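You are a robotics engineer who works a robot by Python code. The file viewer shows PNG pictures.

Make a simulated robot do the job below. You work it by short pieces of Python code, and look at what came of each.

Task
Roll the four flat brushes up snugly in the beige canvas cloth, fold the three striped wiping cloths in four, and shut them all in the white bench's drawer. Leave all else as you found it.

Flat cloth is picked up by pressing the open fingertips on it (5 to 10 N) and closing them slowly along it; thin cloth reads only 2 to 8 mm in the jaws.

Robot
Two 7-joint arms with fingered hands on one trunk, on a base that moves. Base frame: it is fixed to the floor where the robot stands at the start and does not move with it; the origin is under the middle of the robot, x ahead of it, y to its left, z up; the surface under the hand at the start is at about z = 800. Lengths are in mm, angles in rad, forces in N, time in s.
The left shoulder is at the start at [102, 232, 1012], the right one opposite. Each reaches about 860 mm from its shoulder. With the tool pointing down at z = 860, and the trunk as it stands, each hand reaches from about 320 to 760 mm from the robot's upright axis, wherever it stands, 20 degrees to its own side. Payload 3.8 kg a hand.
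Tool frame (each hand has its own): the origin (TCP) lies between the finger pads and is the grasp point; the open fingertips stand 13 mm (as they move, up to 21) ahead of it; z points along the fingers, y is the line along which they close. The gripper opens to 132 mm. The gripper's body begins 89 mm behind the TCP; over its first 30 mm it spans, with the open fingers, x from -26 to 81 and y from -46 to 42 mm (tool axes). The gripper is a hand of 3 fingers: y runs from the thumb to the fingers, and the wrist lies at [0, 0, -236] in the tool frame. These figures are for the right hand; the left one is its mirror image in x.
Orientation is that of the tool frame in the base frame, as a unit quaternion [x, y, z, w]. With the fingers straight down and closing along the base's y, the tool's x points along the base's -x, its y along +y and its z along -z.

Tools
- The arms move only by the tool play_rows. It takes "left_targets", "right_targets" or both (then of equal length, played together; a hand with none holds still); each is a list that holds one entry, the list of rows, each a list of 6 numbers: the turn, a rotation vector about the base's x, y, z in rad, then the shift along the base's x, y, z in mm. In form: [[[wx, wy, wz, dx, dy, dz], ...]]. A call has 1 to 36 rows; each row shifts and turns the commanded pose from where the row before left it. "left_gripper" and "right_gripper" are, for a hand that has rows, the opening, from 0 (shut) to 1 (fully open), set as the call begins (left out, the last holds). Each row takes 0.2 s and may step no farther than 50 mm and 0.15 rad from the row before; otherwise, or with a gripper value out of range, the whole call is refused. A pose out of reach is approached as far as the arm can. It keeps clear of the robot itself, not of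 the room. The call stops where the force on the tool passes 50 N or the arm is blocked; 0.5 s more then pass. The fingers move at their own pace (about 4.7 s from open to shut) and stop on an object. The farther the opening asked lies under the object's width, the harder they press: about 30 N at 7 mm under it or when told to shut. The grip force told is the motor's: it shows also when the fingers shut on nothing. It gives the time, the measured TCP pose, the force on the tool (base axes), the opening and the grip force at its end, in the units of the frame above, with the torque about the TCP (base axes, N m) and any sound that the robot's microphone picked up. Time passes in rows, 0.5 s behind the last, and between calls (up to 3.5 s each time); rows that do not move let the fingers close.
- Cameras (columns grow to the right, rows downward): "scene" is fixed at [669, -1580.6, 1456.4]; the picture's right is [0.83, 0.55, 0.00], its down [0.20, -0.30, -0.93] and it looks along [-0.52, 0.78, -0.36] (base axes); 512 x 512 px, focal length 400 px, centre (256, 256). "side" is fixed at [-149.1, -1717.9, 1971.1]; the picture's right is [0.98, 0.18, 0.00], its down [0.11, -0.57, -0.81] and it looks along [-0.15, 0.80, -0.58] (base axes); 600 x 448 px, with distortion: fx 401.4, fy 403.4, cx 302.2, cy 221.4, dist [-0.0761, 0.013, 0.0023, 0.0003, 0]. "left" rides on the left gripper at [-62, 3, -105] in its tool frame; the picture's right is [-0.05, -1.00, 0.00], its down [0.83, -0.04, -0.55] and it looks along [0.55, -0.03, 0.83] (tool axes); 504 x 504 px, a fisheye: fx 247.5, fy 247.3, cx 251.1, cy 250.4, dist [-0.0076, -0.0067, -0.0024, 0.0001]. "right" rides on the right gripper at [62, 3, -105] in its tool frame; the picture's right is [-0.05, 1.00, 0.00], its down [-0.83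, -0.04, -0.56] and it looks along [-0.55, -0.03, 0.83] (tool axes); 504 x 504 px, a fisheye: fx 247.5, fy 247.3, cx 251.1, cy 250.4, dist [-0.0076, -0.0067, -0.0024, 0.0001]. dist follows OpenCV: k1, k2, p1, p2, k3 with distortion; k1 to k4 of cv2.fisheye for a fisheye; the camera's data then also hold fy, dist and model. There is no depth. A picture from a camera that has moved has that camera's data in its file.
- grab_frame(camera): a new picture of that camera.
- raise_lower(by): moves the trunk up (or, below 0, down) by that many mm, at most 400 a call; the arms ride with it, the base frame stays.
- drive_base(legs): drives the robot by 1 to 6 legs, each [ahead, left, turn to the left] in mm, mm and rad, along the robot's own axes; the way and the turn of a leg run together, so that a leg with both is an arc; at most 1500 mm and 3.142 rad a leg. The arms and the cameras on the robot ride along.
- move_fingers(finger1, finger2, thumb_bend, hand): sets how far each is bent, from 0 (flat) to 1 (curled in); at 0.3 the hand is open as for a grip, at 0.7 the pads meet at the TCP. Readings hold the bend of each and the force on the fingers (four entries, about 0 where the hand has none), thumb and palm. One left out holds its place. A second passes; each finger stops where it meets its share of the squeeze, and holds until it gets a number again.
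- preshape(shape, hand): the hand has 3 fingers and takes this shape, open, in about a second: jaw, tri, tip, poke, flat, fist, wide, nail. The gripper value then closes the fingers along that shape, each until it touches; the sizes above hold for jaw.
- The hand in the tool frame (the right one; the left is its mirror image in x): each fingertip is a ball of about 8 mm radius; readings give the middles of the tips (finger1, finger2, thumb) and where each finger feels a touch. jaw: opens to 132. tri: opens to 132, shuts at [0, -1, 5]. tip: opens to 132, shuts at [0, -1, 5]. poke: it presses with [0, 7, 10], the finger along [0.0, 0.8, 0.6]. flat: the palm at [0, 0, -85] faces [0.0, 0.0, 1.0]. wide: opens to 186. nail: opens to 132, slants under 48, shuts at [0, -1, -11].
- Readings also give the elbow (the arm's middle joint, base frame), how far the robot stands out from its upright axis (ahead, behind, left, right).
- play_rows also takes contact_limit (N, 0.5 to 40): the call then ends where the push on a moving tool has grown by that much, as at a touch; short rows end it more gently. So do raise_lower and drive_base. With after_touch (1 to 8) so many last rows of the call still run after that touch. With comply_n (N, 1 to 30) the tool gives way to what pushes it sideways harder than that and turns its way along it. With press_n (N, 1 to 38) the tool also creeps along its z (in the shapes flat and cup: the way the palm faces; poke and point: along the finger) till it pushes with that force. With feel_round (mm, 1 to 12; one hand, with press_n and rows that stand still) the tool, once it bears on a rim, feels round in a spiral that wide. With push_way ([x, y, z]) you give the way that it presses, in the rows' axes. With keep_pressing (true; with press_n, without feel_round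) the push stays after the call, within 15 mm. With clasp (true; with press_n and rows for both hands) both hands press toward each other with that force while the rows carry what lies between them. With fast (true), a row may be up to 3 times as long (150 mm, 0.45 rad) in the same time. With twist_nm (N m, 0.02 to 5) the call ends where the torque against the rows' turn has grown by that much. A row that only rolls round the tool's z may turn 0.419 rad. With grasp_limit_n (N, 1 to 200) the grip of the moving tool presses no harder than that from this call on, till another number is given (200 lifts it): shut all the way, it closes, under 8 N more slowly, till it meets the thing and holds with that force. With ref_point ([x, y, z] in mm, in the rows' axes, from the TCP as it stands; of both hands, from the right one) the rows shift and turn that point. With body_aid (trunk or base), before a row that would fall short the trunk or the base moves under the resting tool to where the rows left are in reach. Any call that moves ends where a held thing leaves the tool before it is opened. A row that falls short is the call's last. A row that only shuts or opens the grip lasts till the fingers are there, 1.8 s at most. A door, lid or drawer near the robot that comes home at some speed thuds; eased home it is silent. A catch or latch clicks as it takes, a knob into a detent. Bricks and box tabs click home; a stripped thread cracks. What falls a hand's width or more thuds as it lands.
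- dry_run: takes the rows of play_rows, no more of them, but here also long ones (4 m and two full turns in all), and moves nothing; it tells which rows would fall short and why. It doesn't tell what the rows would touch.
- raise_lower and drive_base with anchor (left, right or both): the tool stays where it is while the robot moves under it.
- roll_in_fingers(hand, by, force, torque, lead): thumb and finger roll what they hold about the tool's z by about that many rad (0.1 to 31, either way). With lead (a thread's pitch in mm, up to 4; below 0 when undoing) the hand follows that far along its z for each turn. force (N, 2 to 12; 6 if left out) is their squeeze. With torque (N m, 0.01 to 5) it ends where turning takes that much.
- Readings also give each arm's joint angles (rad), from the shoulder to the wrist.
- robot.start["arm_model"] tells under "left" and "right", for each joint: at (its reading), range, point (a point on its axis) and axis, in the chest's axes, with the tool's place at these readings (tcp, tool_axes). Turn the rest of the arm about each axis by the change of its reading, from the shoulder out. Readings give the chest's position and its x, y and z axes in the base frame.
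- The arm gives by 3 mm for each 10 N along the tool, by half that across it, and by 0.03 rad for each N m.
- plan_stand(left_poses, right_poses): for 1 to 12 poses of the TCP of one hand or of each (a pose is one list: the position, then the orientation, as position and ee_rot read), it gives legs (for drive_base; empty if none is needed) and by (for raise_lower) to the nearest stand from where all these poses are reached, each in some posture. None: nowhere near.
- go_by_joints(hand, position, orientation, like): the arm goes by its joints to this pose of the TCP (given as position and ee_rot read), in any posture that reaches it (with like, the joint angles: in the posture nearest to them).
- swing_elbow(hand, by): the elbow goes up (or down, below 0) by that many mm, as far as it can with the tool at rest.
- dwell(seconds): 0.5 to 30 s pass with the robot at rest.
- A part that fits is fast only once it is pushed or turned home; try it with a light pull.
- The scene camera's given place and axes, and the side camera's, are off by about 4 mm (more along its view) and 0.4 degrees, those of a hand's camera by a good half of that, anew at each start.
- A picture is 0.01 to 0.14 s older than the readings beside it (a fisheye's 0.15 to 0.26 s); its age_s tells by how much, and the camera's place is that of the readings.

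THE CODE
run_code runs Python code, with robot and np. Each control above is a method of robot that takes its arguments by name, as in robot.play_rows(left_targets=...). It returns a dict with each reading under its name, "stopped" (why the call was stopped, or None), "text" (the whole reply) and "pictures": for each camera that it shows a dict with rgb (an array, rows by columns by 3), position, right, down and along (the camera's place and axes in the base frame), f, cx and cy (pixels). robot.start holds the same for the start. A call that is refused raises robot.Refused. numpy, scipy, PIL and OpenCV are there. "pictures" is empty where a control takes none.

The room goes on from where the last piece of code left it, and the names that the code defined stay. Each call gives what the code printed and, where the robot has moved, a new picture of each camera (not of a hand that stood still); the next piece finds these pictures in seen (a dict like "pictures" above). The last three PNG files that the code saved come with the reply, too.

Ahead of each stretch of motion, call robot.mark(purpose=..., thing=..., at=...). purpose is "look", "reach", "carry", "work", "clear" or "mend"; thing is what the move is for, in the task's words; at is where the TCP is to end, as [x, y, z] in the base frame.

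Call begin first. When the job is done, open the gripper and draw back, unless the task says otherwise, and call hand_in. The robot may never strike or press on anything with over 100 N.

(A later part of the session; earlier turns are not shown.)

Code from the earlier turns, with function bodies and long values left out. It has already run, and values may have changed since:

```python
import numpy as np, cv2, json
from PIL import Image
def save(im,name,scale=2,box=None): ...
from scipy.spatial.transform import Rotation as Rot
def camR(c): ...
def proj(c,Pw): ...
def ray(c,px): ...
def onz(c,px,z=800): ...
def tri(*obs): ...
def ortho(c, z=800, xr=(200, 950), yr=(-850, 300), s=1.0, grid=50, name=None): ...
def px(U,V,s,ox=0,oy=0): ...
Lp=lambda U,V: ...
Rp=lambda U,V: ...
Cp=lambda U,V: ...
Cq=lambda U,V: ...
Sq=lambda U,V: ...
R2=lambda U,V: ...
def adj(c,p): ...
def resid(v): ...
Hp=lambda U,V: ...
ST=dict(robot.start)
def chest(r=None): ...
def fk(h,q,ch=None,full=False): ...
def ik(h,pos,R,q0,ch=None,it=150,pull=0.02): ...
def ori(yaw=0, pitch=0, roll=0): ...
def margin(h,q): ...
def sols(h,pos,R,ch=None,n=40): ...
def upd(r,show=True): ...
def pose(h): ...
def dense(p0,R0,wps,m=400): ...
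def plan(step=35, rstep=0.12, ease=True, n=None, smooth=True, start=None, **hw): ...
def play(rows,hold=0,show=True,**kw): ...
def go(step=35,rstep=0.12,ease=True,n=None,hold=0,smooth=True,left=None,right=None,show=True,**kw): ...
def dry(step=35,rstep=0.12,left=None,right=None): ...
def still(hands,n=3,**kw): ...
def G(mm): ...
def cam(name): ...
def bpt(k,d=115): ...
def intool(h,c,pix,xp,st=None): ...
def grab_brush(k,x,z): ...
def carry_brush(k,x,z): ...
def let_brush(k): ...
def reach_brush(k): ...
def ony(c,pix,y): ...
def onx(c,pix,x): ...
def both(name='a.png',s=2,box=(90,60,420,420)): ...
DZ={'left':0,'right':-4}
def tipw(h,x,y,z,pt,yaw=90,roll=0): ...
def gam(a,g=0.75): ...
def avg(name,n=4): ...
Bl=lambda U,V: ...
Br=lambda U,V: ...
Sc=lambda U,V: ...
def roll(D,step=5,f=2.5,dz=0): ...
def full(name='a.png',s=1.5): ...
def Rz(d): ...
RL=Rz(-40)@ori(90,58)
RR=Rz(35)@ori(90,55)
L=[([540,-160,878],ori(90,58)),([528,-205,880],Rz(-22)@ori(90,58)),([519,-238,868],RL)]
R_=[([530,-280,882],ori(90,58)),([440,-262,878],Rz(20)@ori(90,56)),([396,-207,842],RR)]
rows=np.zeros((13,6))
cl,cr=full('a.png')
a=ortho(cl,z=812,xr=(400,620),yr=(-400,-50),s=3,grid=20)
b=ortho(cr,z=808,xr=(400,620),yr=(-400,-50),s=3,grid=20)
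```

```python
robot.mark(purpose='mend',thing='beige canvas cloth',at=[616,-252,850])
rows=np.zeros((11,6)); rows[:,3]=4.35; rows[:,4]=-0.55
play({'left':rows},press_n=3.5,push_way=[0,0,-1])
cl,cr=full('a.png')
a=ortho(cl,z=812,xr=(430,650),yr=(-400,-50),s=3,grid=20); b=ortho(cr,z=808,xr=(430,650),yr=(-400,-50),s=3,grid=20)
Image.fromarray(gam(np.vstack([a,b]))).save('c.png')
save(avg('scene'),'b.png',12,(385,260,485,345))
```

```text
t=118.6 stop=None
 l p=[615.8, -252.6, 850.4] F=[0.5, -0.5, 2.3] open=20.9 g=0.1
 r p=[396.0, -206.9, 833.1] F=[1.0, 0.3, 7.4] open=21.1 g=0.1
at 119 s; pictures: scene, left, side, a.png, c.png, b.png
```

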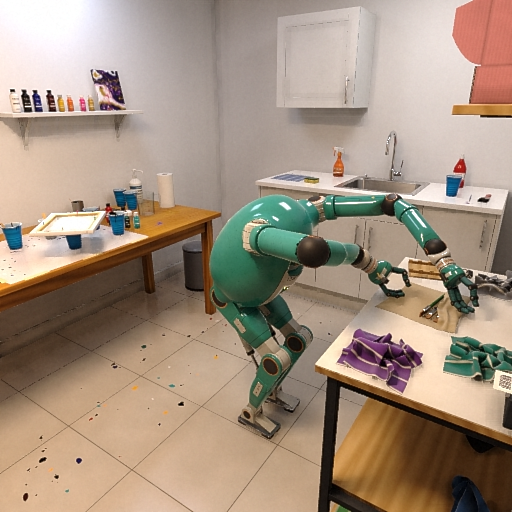

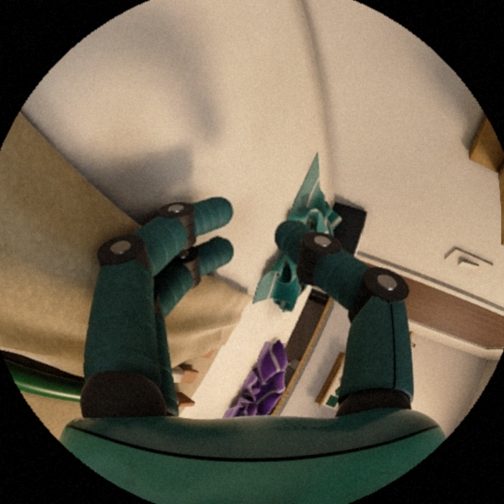

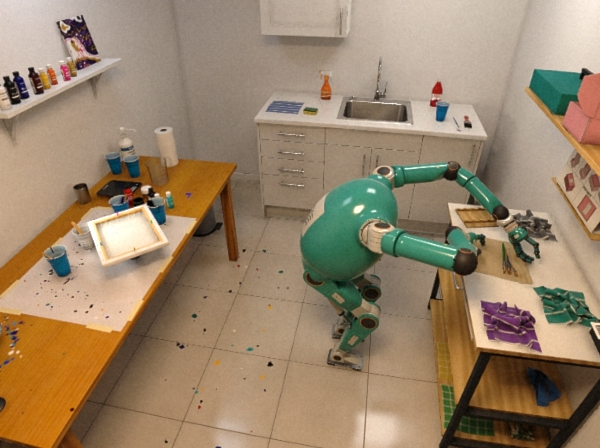

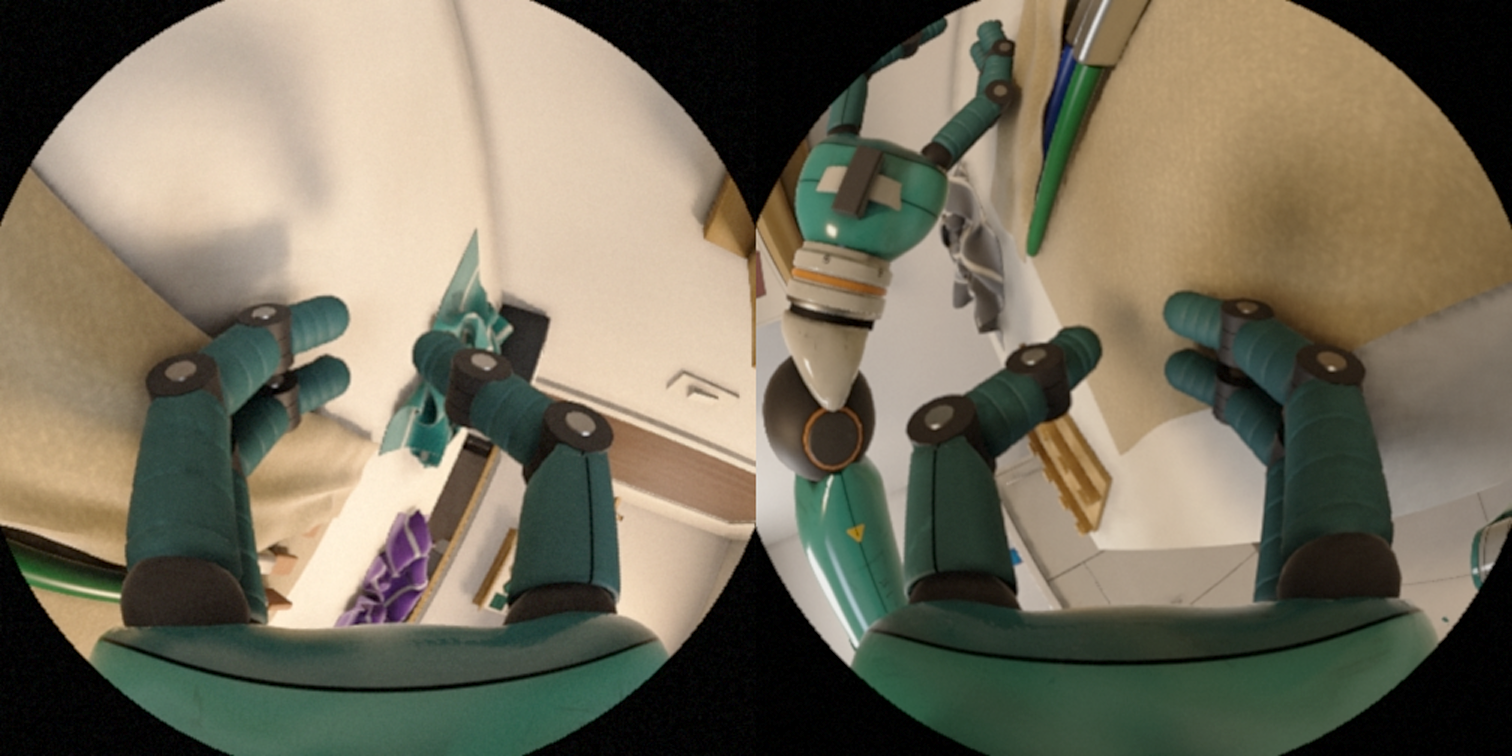

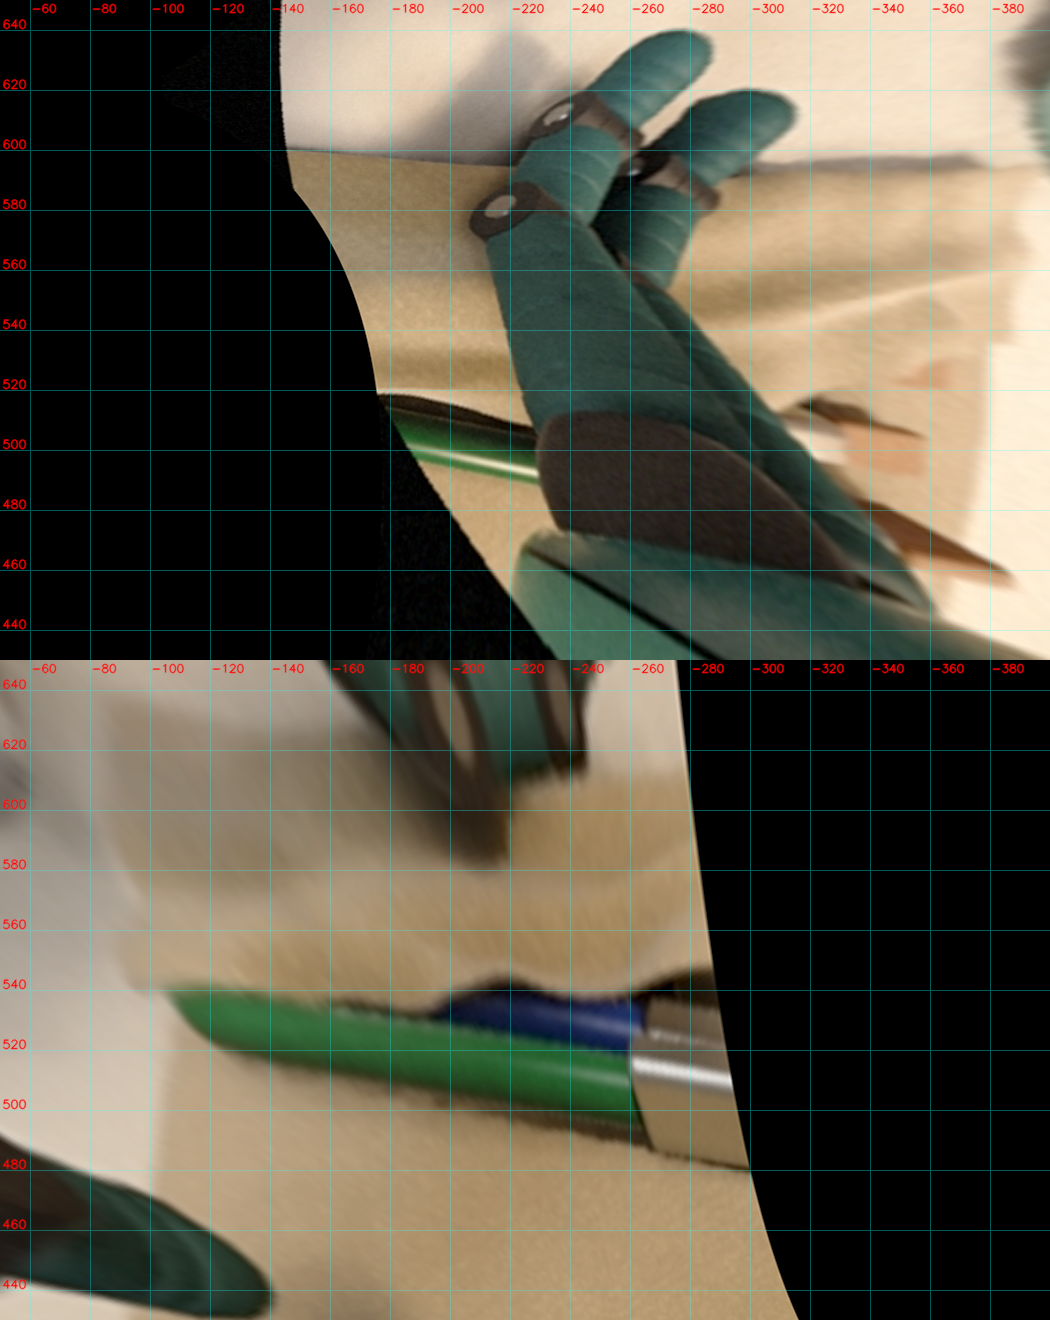

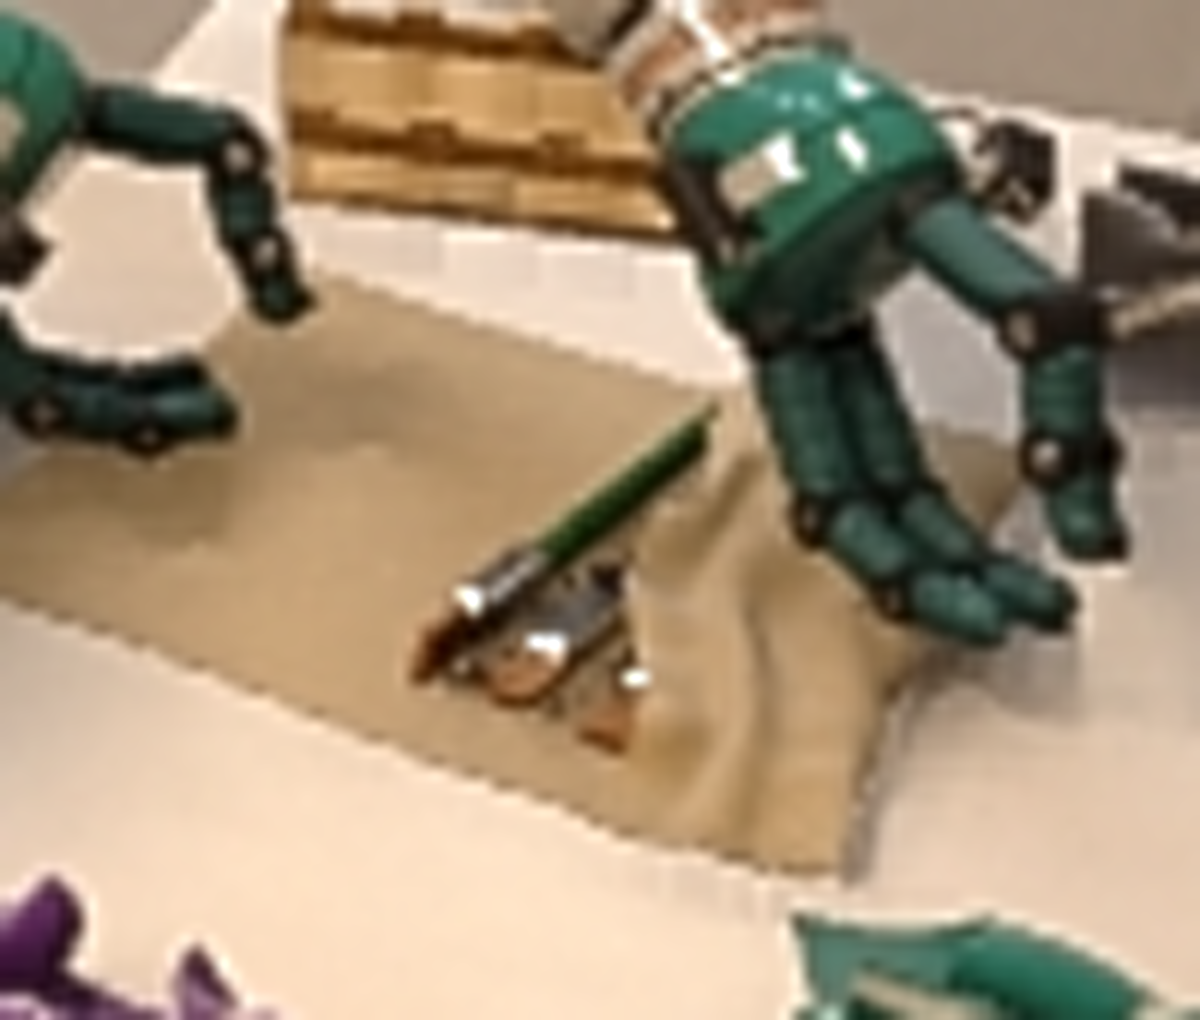

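```python
def fing(h,x,y,z,pt,psi,op):
    # pose that puts the middle of the two finger tips at x,y,z
    R=Rz(psi)@ori(90,pt); return (np.array([x,y,z+DZ[h]])-R@np.array([0,op/2+8.3,5]),R)
L=[([600,-250,880],Rz(-35)@ori(90,52)),fing('left',490,-250,862,28,-18,44),fing('left',462,-250,835,22,-12,44),fing('left',462,-250,819,22,-12,44)]
dry(left=L+[fing('left',535,-260,818,32,-8,44)],step=25)
robot.mark(purpose='mend',thing='flat brushes',at=L[-1][0].tolist())
go(left=L,step=25,left_gripper=G(44))
cl,cr=full('a.png')
a=ortho(cl,z=814,xr=(430,650),yr=(-400,-50),s=3,grid=20)
Image.fromarray(gam(a)).save('c.png')
```

```text
13 rows: every row is in reach
left fingertips at the last pose, as now bent (base frame): [[547.0, -249.0, 822.0], [544.0, -273.0, 822.0], [577.0, -266.0, 843.0]]
t=120.9 stop=None
 l p=[487.5, -255.4, 833.8] F=[0.0, 0.0, 0.2] open=44.4 g=0.1
 r p=[395.9, -206.9, 832.9] F=[0.8, 0.0, 7.6] open=21.1 g=0.1
at 121 s; pictures: scene, left, side, a.png, c.png
```

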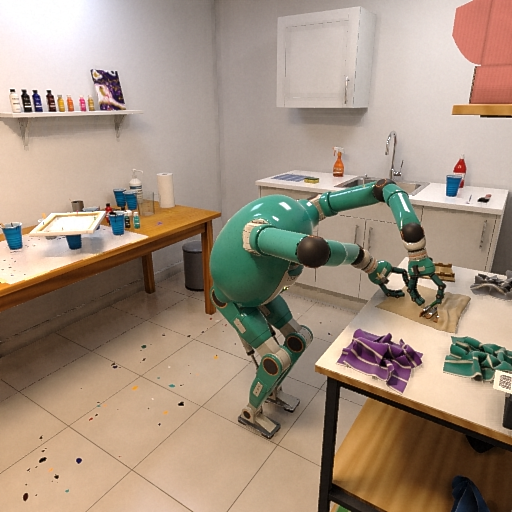

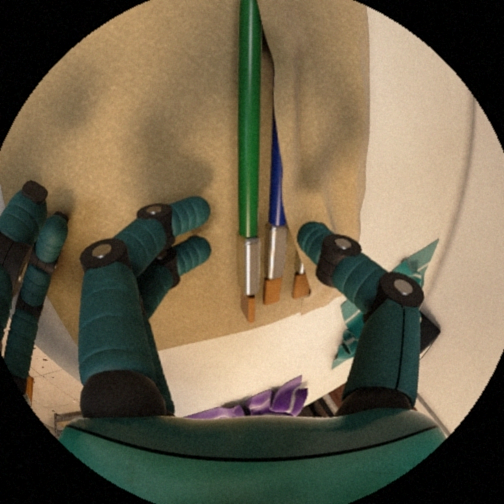

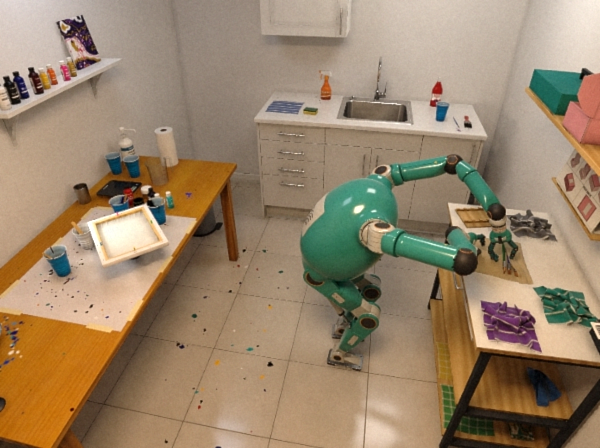

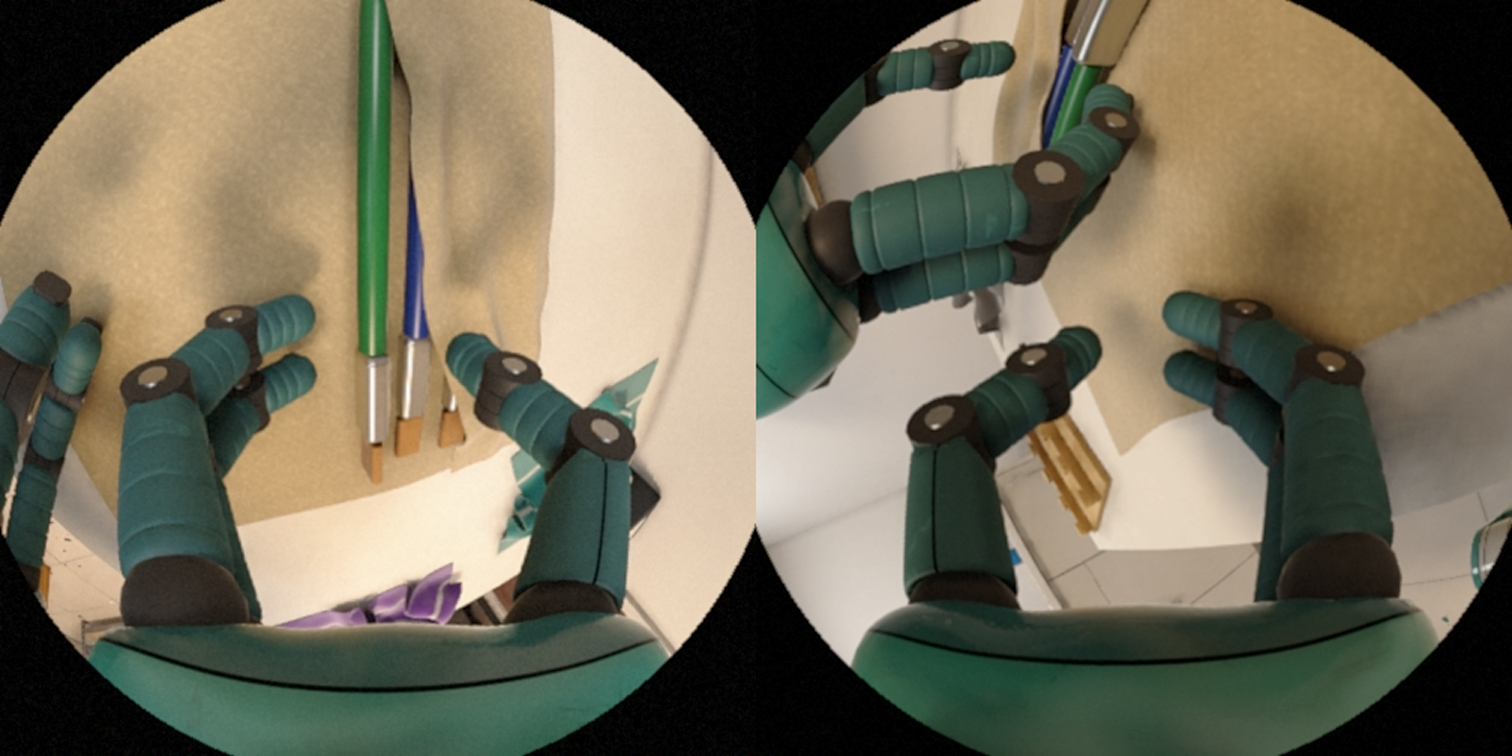

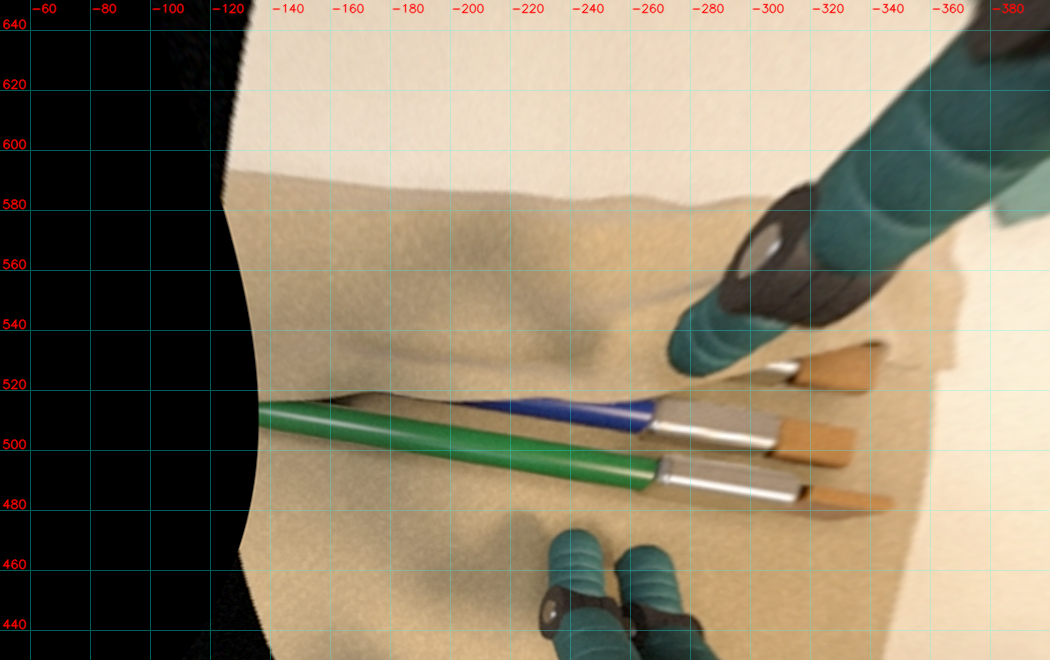

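```python
L=[fing('left',478,-252,818.5,24,-11,44),fing('left',506,-256,818.5,27,-9,44)]
robot.mark(purpose='mend',thing='flat brushes',at=L[-1][0].tolist())
go(left=L,step=6,ease=False)
cl,cr=full('a.png')
a=ortho(cl,z=814,xr=(430,650),yr=(-400,-50),s=3,grid=20)
Image.fromarray(gam(a)).save('c.png')
save(avg('scene'),'b.png',12,(385,260,485,345))
```

```text
t=123.0 stop=None
 l p=[530.7, -259.3, 836.9] F=[-0.1, 0.1, 0.0] open=44.5 g=0.1
 r p=[395.9, -206.9, 833.0] F=[0.9, -0.3, 7.5] open=21.1 g=0.1
at 123 s; pictures: scene, left, side, a.png, c.png, b.png
```

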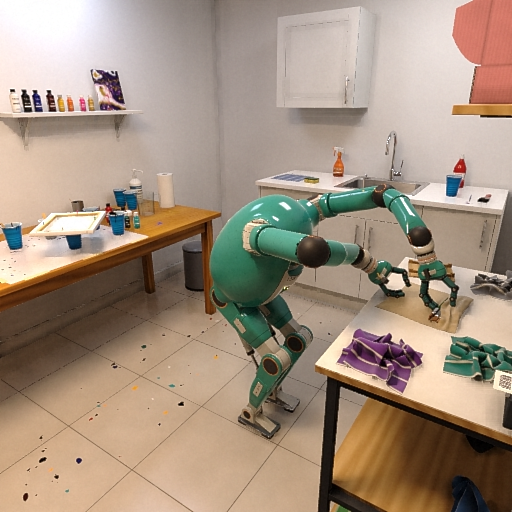

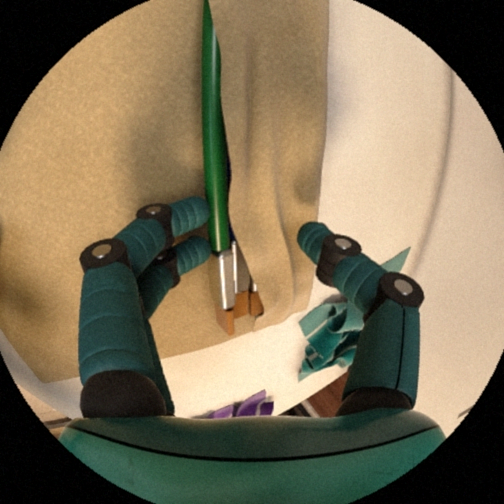

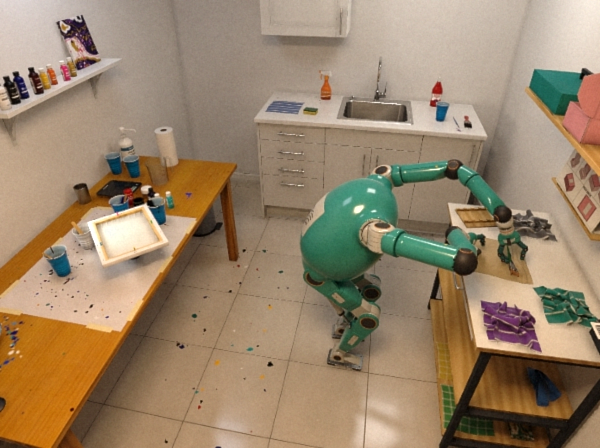

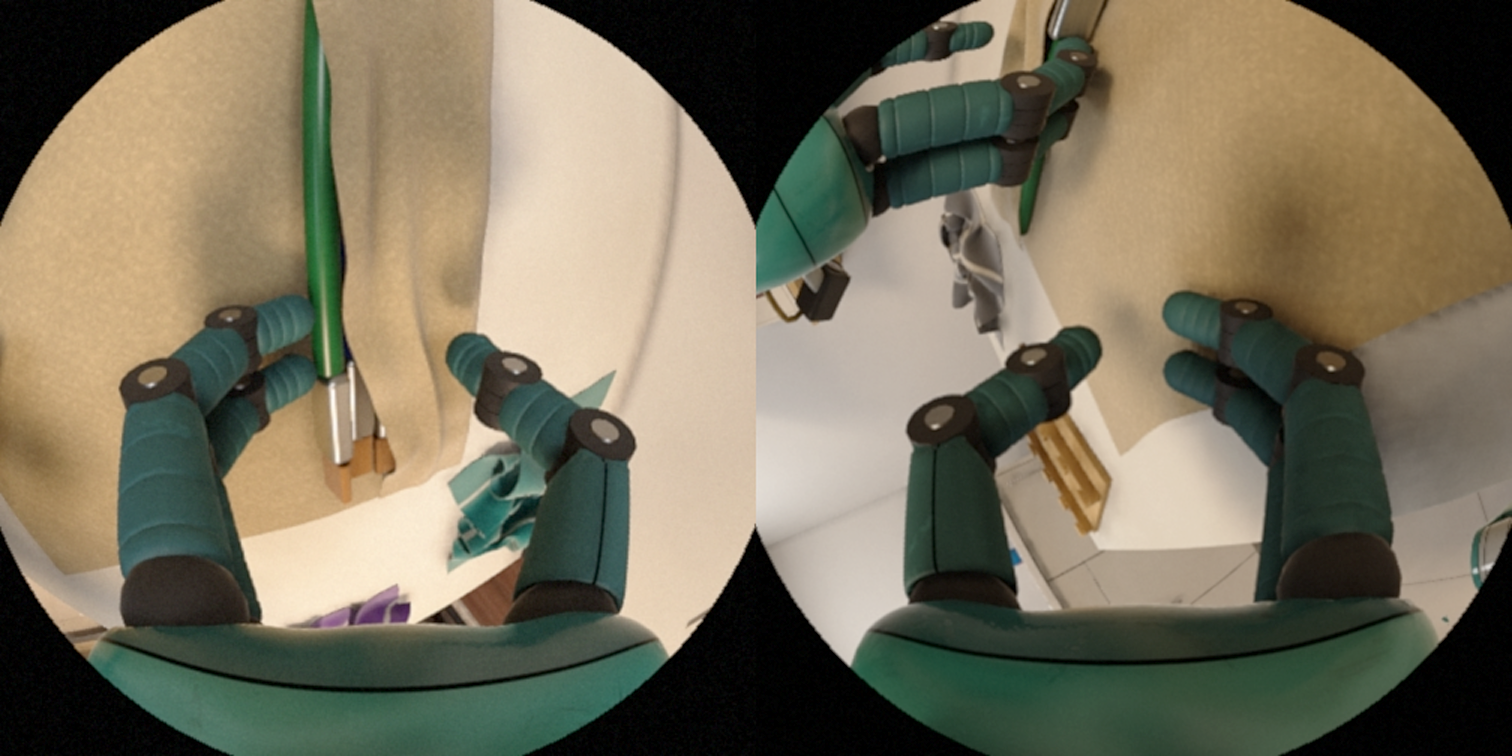

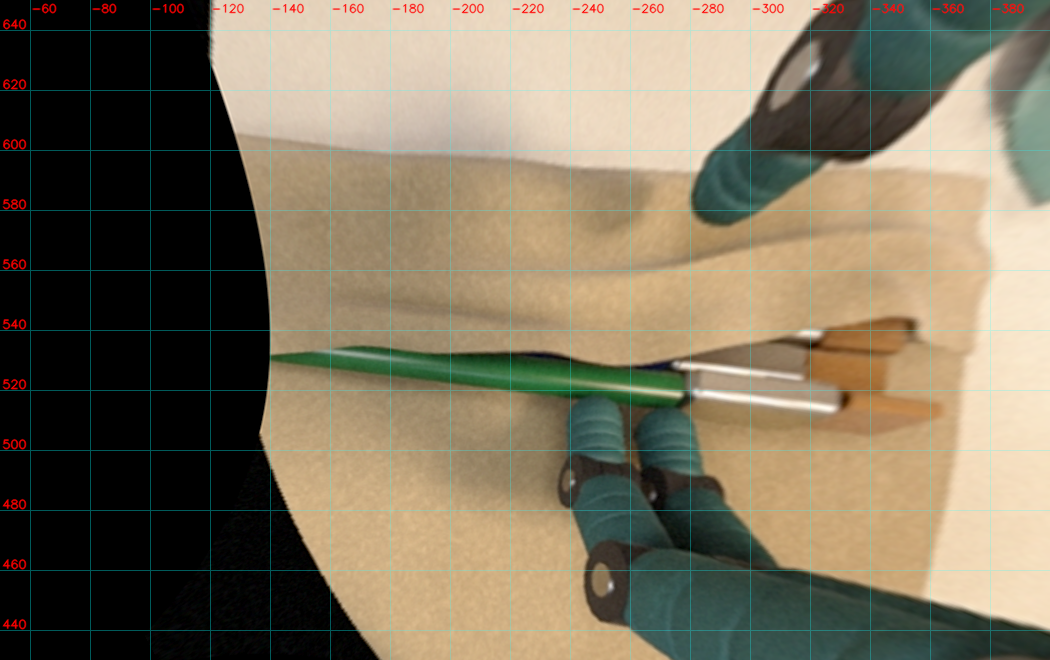

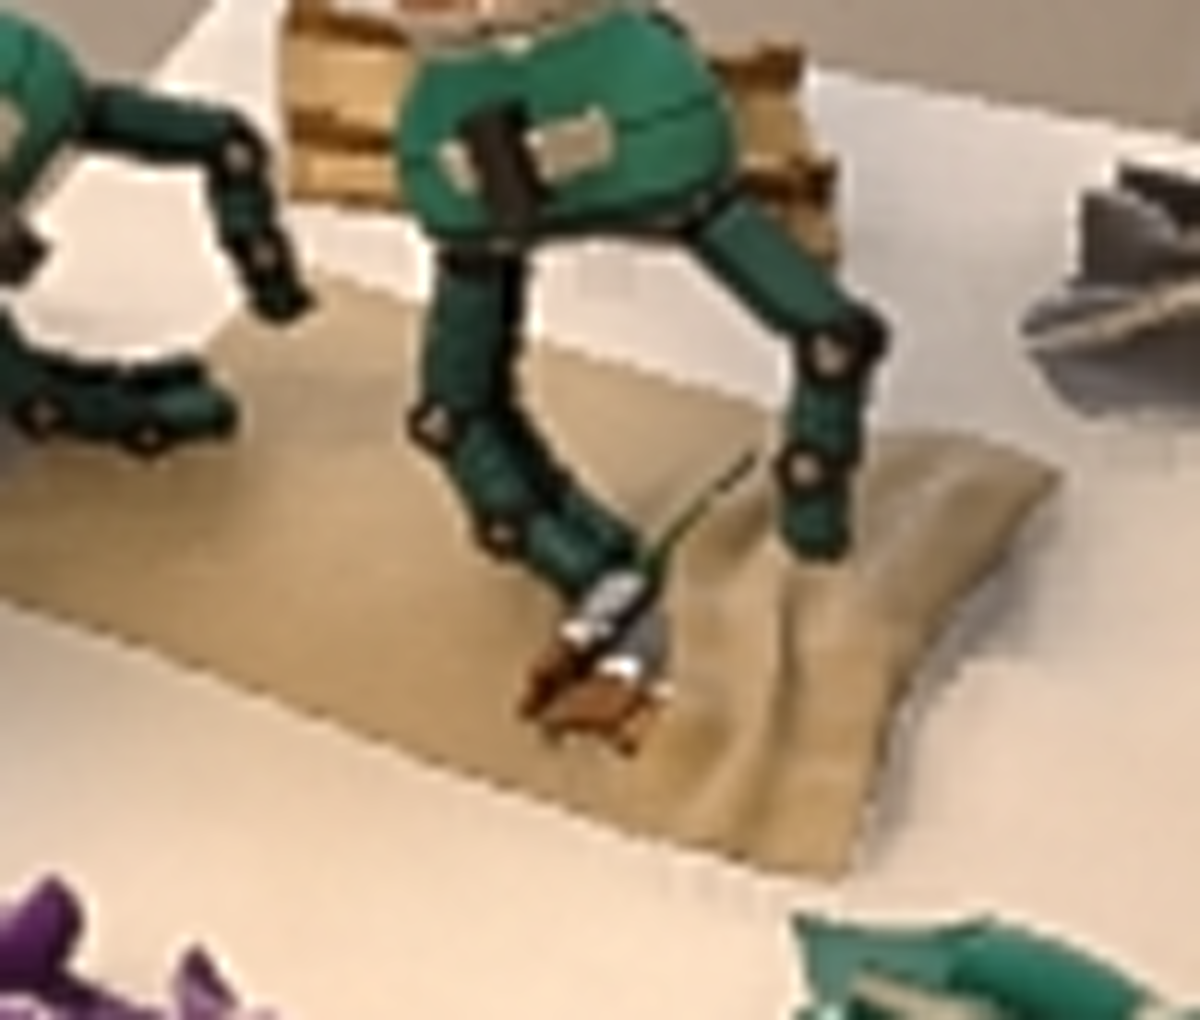

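```python
L=[fing('left',534,-257,818.5,37,-6,44)]
robot.mark(purpose='mend',thing='flat brushes',at=L[-1][0].tolist())
go(left=L,step=5,ease=False)
cl,cr=full('a.png')
a=ortho(cl,z=815,xr=(450,670),yr=(-400,-50),s=3,grid=20)
Image.fromarray(gam(a)).save('c.png')
save(avg('scene'),'b.png',12,(395,260,495,345))
```

```text
t=124.9 stop=None
 l p=[555.8, -260.3, 841.1] F=[0.0, 0.1, 0.0] open=44.5 g=0.1
 r p=[395.9, -206.9, 833.1] F=[0.9, -0.3, 8.0] open=20.2 g=0.0
at 125 s; pictures: scene, left, side, a.png, c.png, b.png
```

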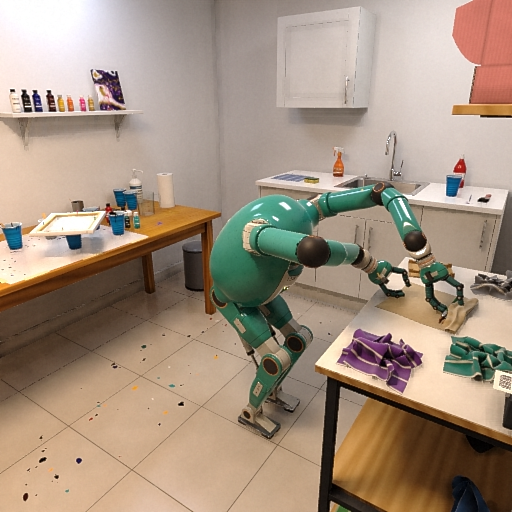

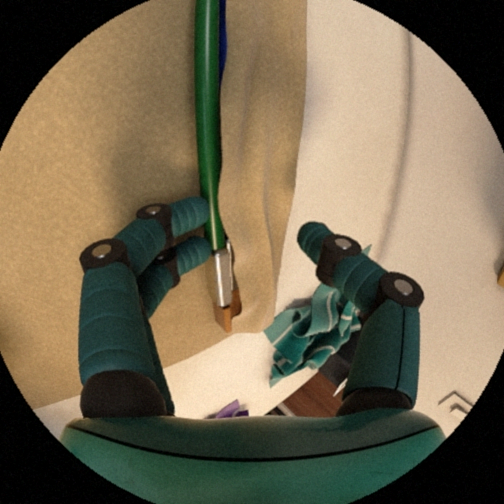

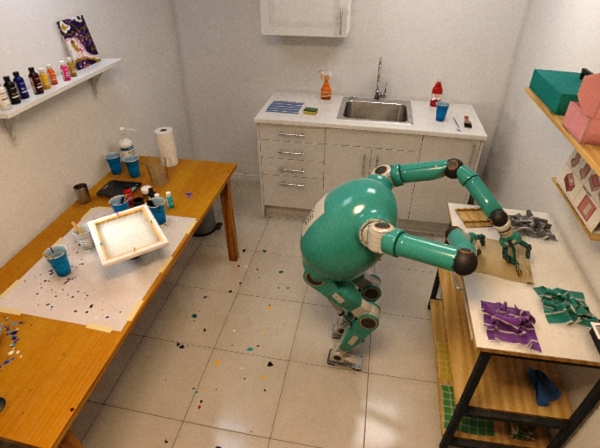

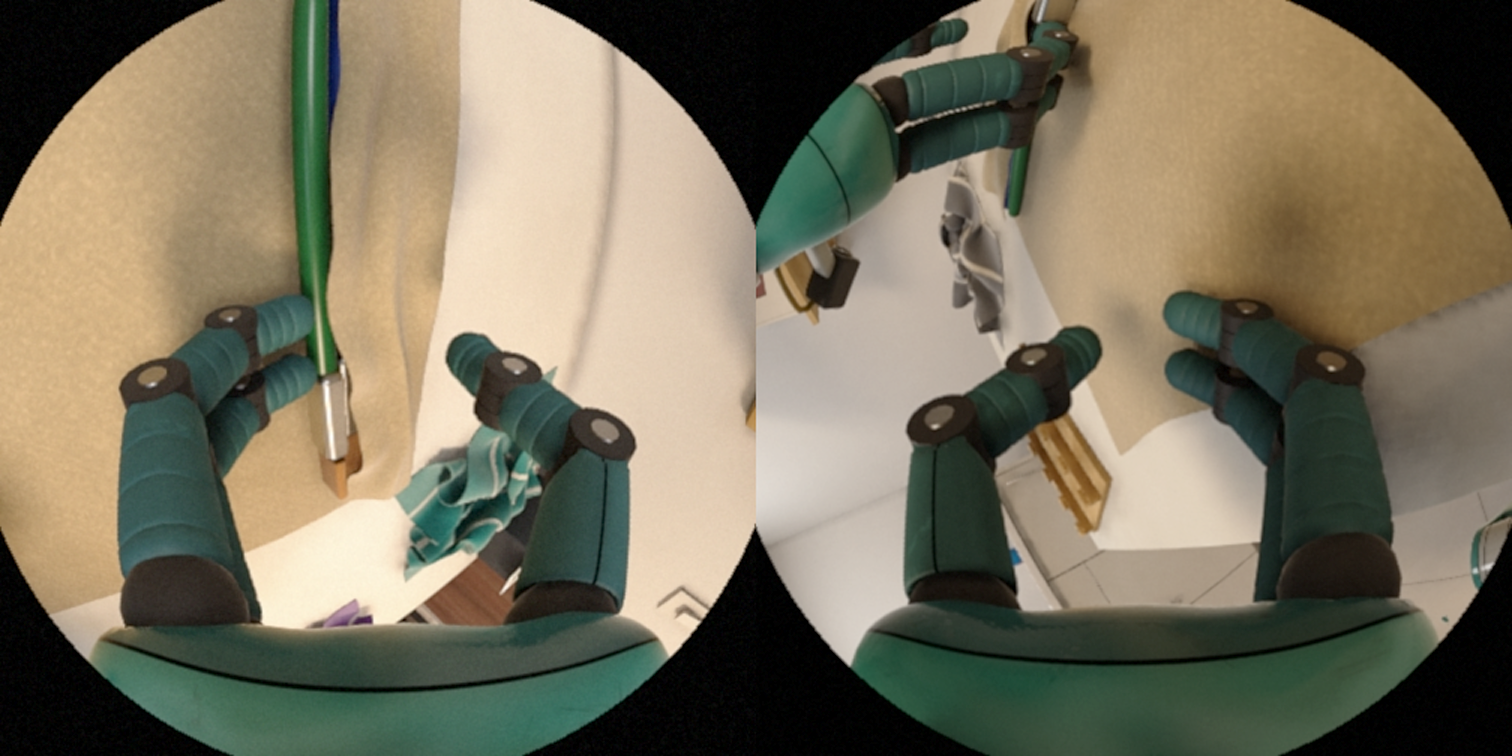

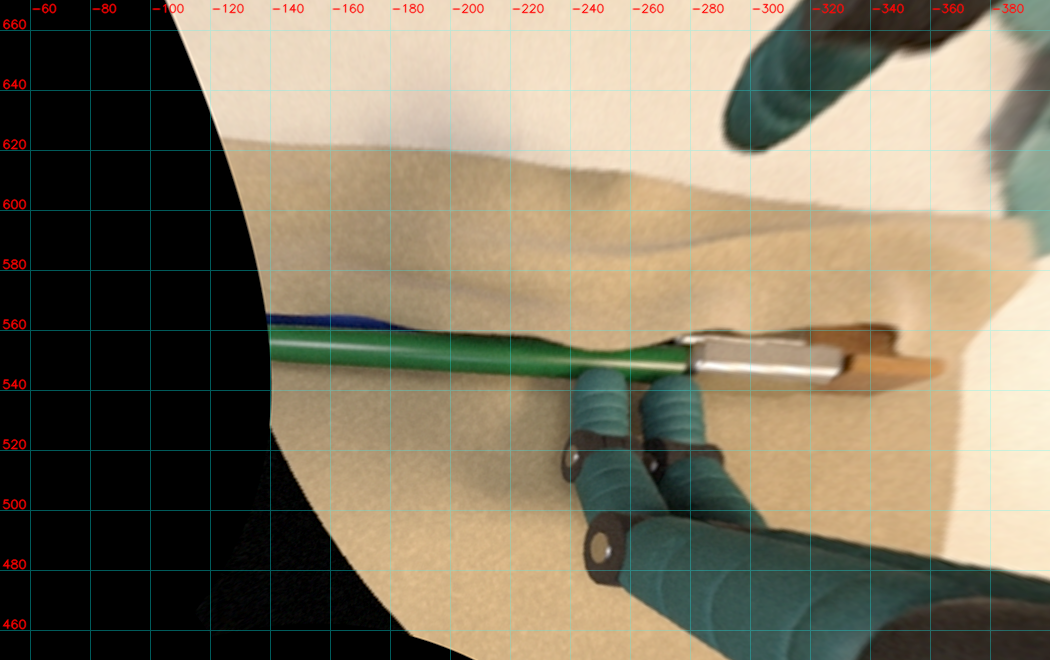

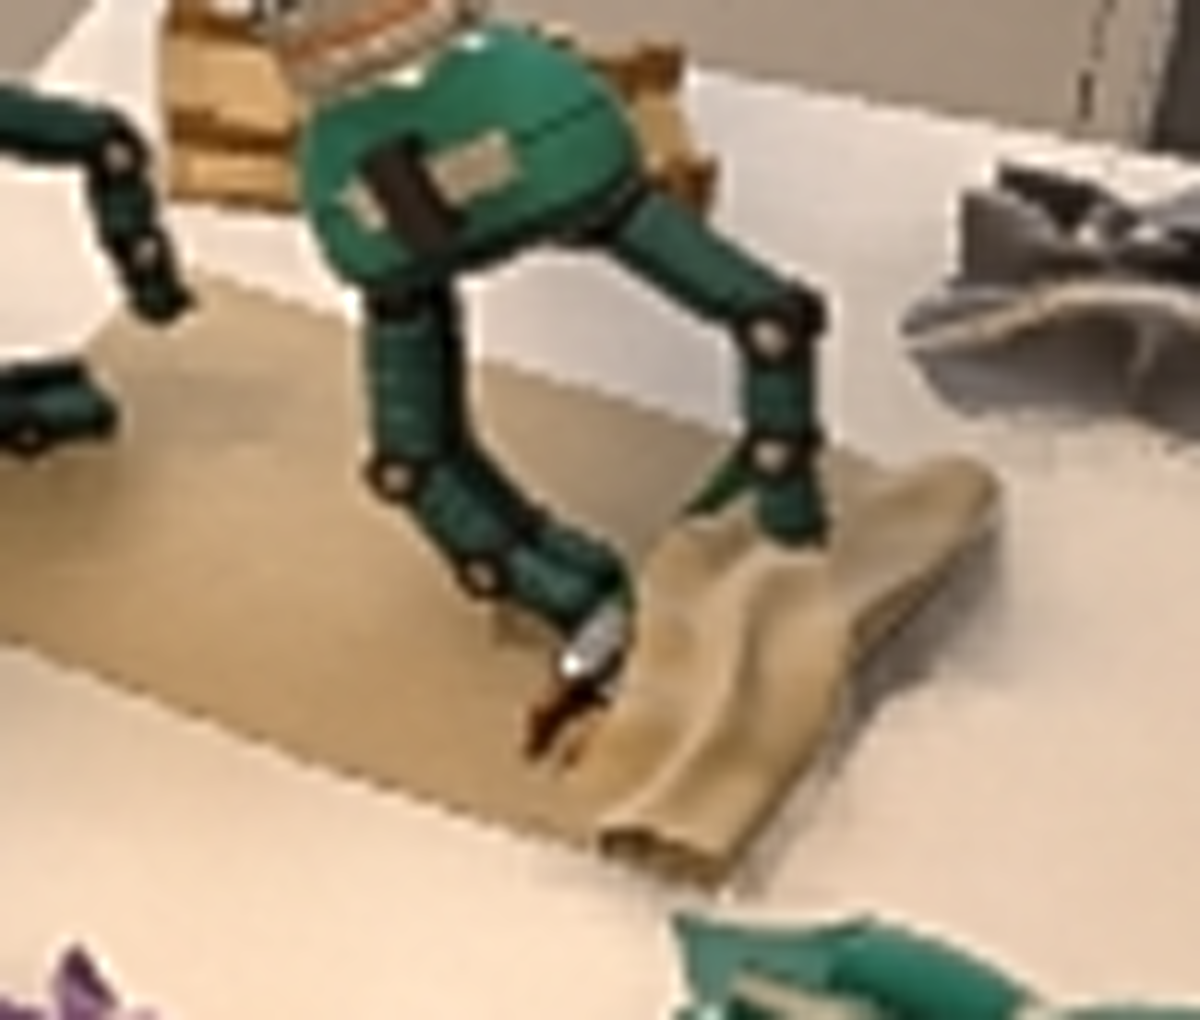

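```python
L=[fing('left',530,-245,821,37,-6,44),fing('left',535,-175,821,38,-7,44),fing('left',541,-166,818.5,39,-7,44)]
robot.mark(purpose='mend',thing='flat brushes',at=[575,-169,842])
go(left=L,step=22)
go(left=[fing('left',553.5,-167,818.5,41,-7,44)],step=4,ease=False)
cl,cr=full('a.png')
a=ortho(cl,z=815,xr=(450,670),yr=(-400,-50),s=3,grid=20)
Image.fromarray(gam(a)).save('c.png')
save(avg('scene'),'b.png',12,(395,260,495,345))
```

```text
t=126.5 stop=None
 l p=[561.3, -168.0, 841.5] F=[0.0, 0.1, -0.3] open=44.5 g=0.1
 r p=[395.9, -206.9, 833.0] F=[0.8, 0.2, 7.4] open=20.9 g=0.0
t=127.5 stop=None
 l p=[572.7, -169.2, 841.6] F=[0.2, 0.5, 0.0] open=44.5 g=0.0
 r p=[395.9, -206.9, 833.0] F=[1.1, 0.1, 7.5] open=20.9 g=0.1
at 128 s; pictures: scene, left, side, a.png, c.png, b.png
```

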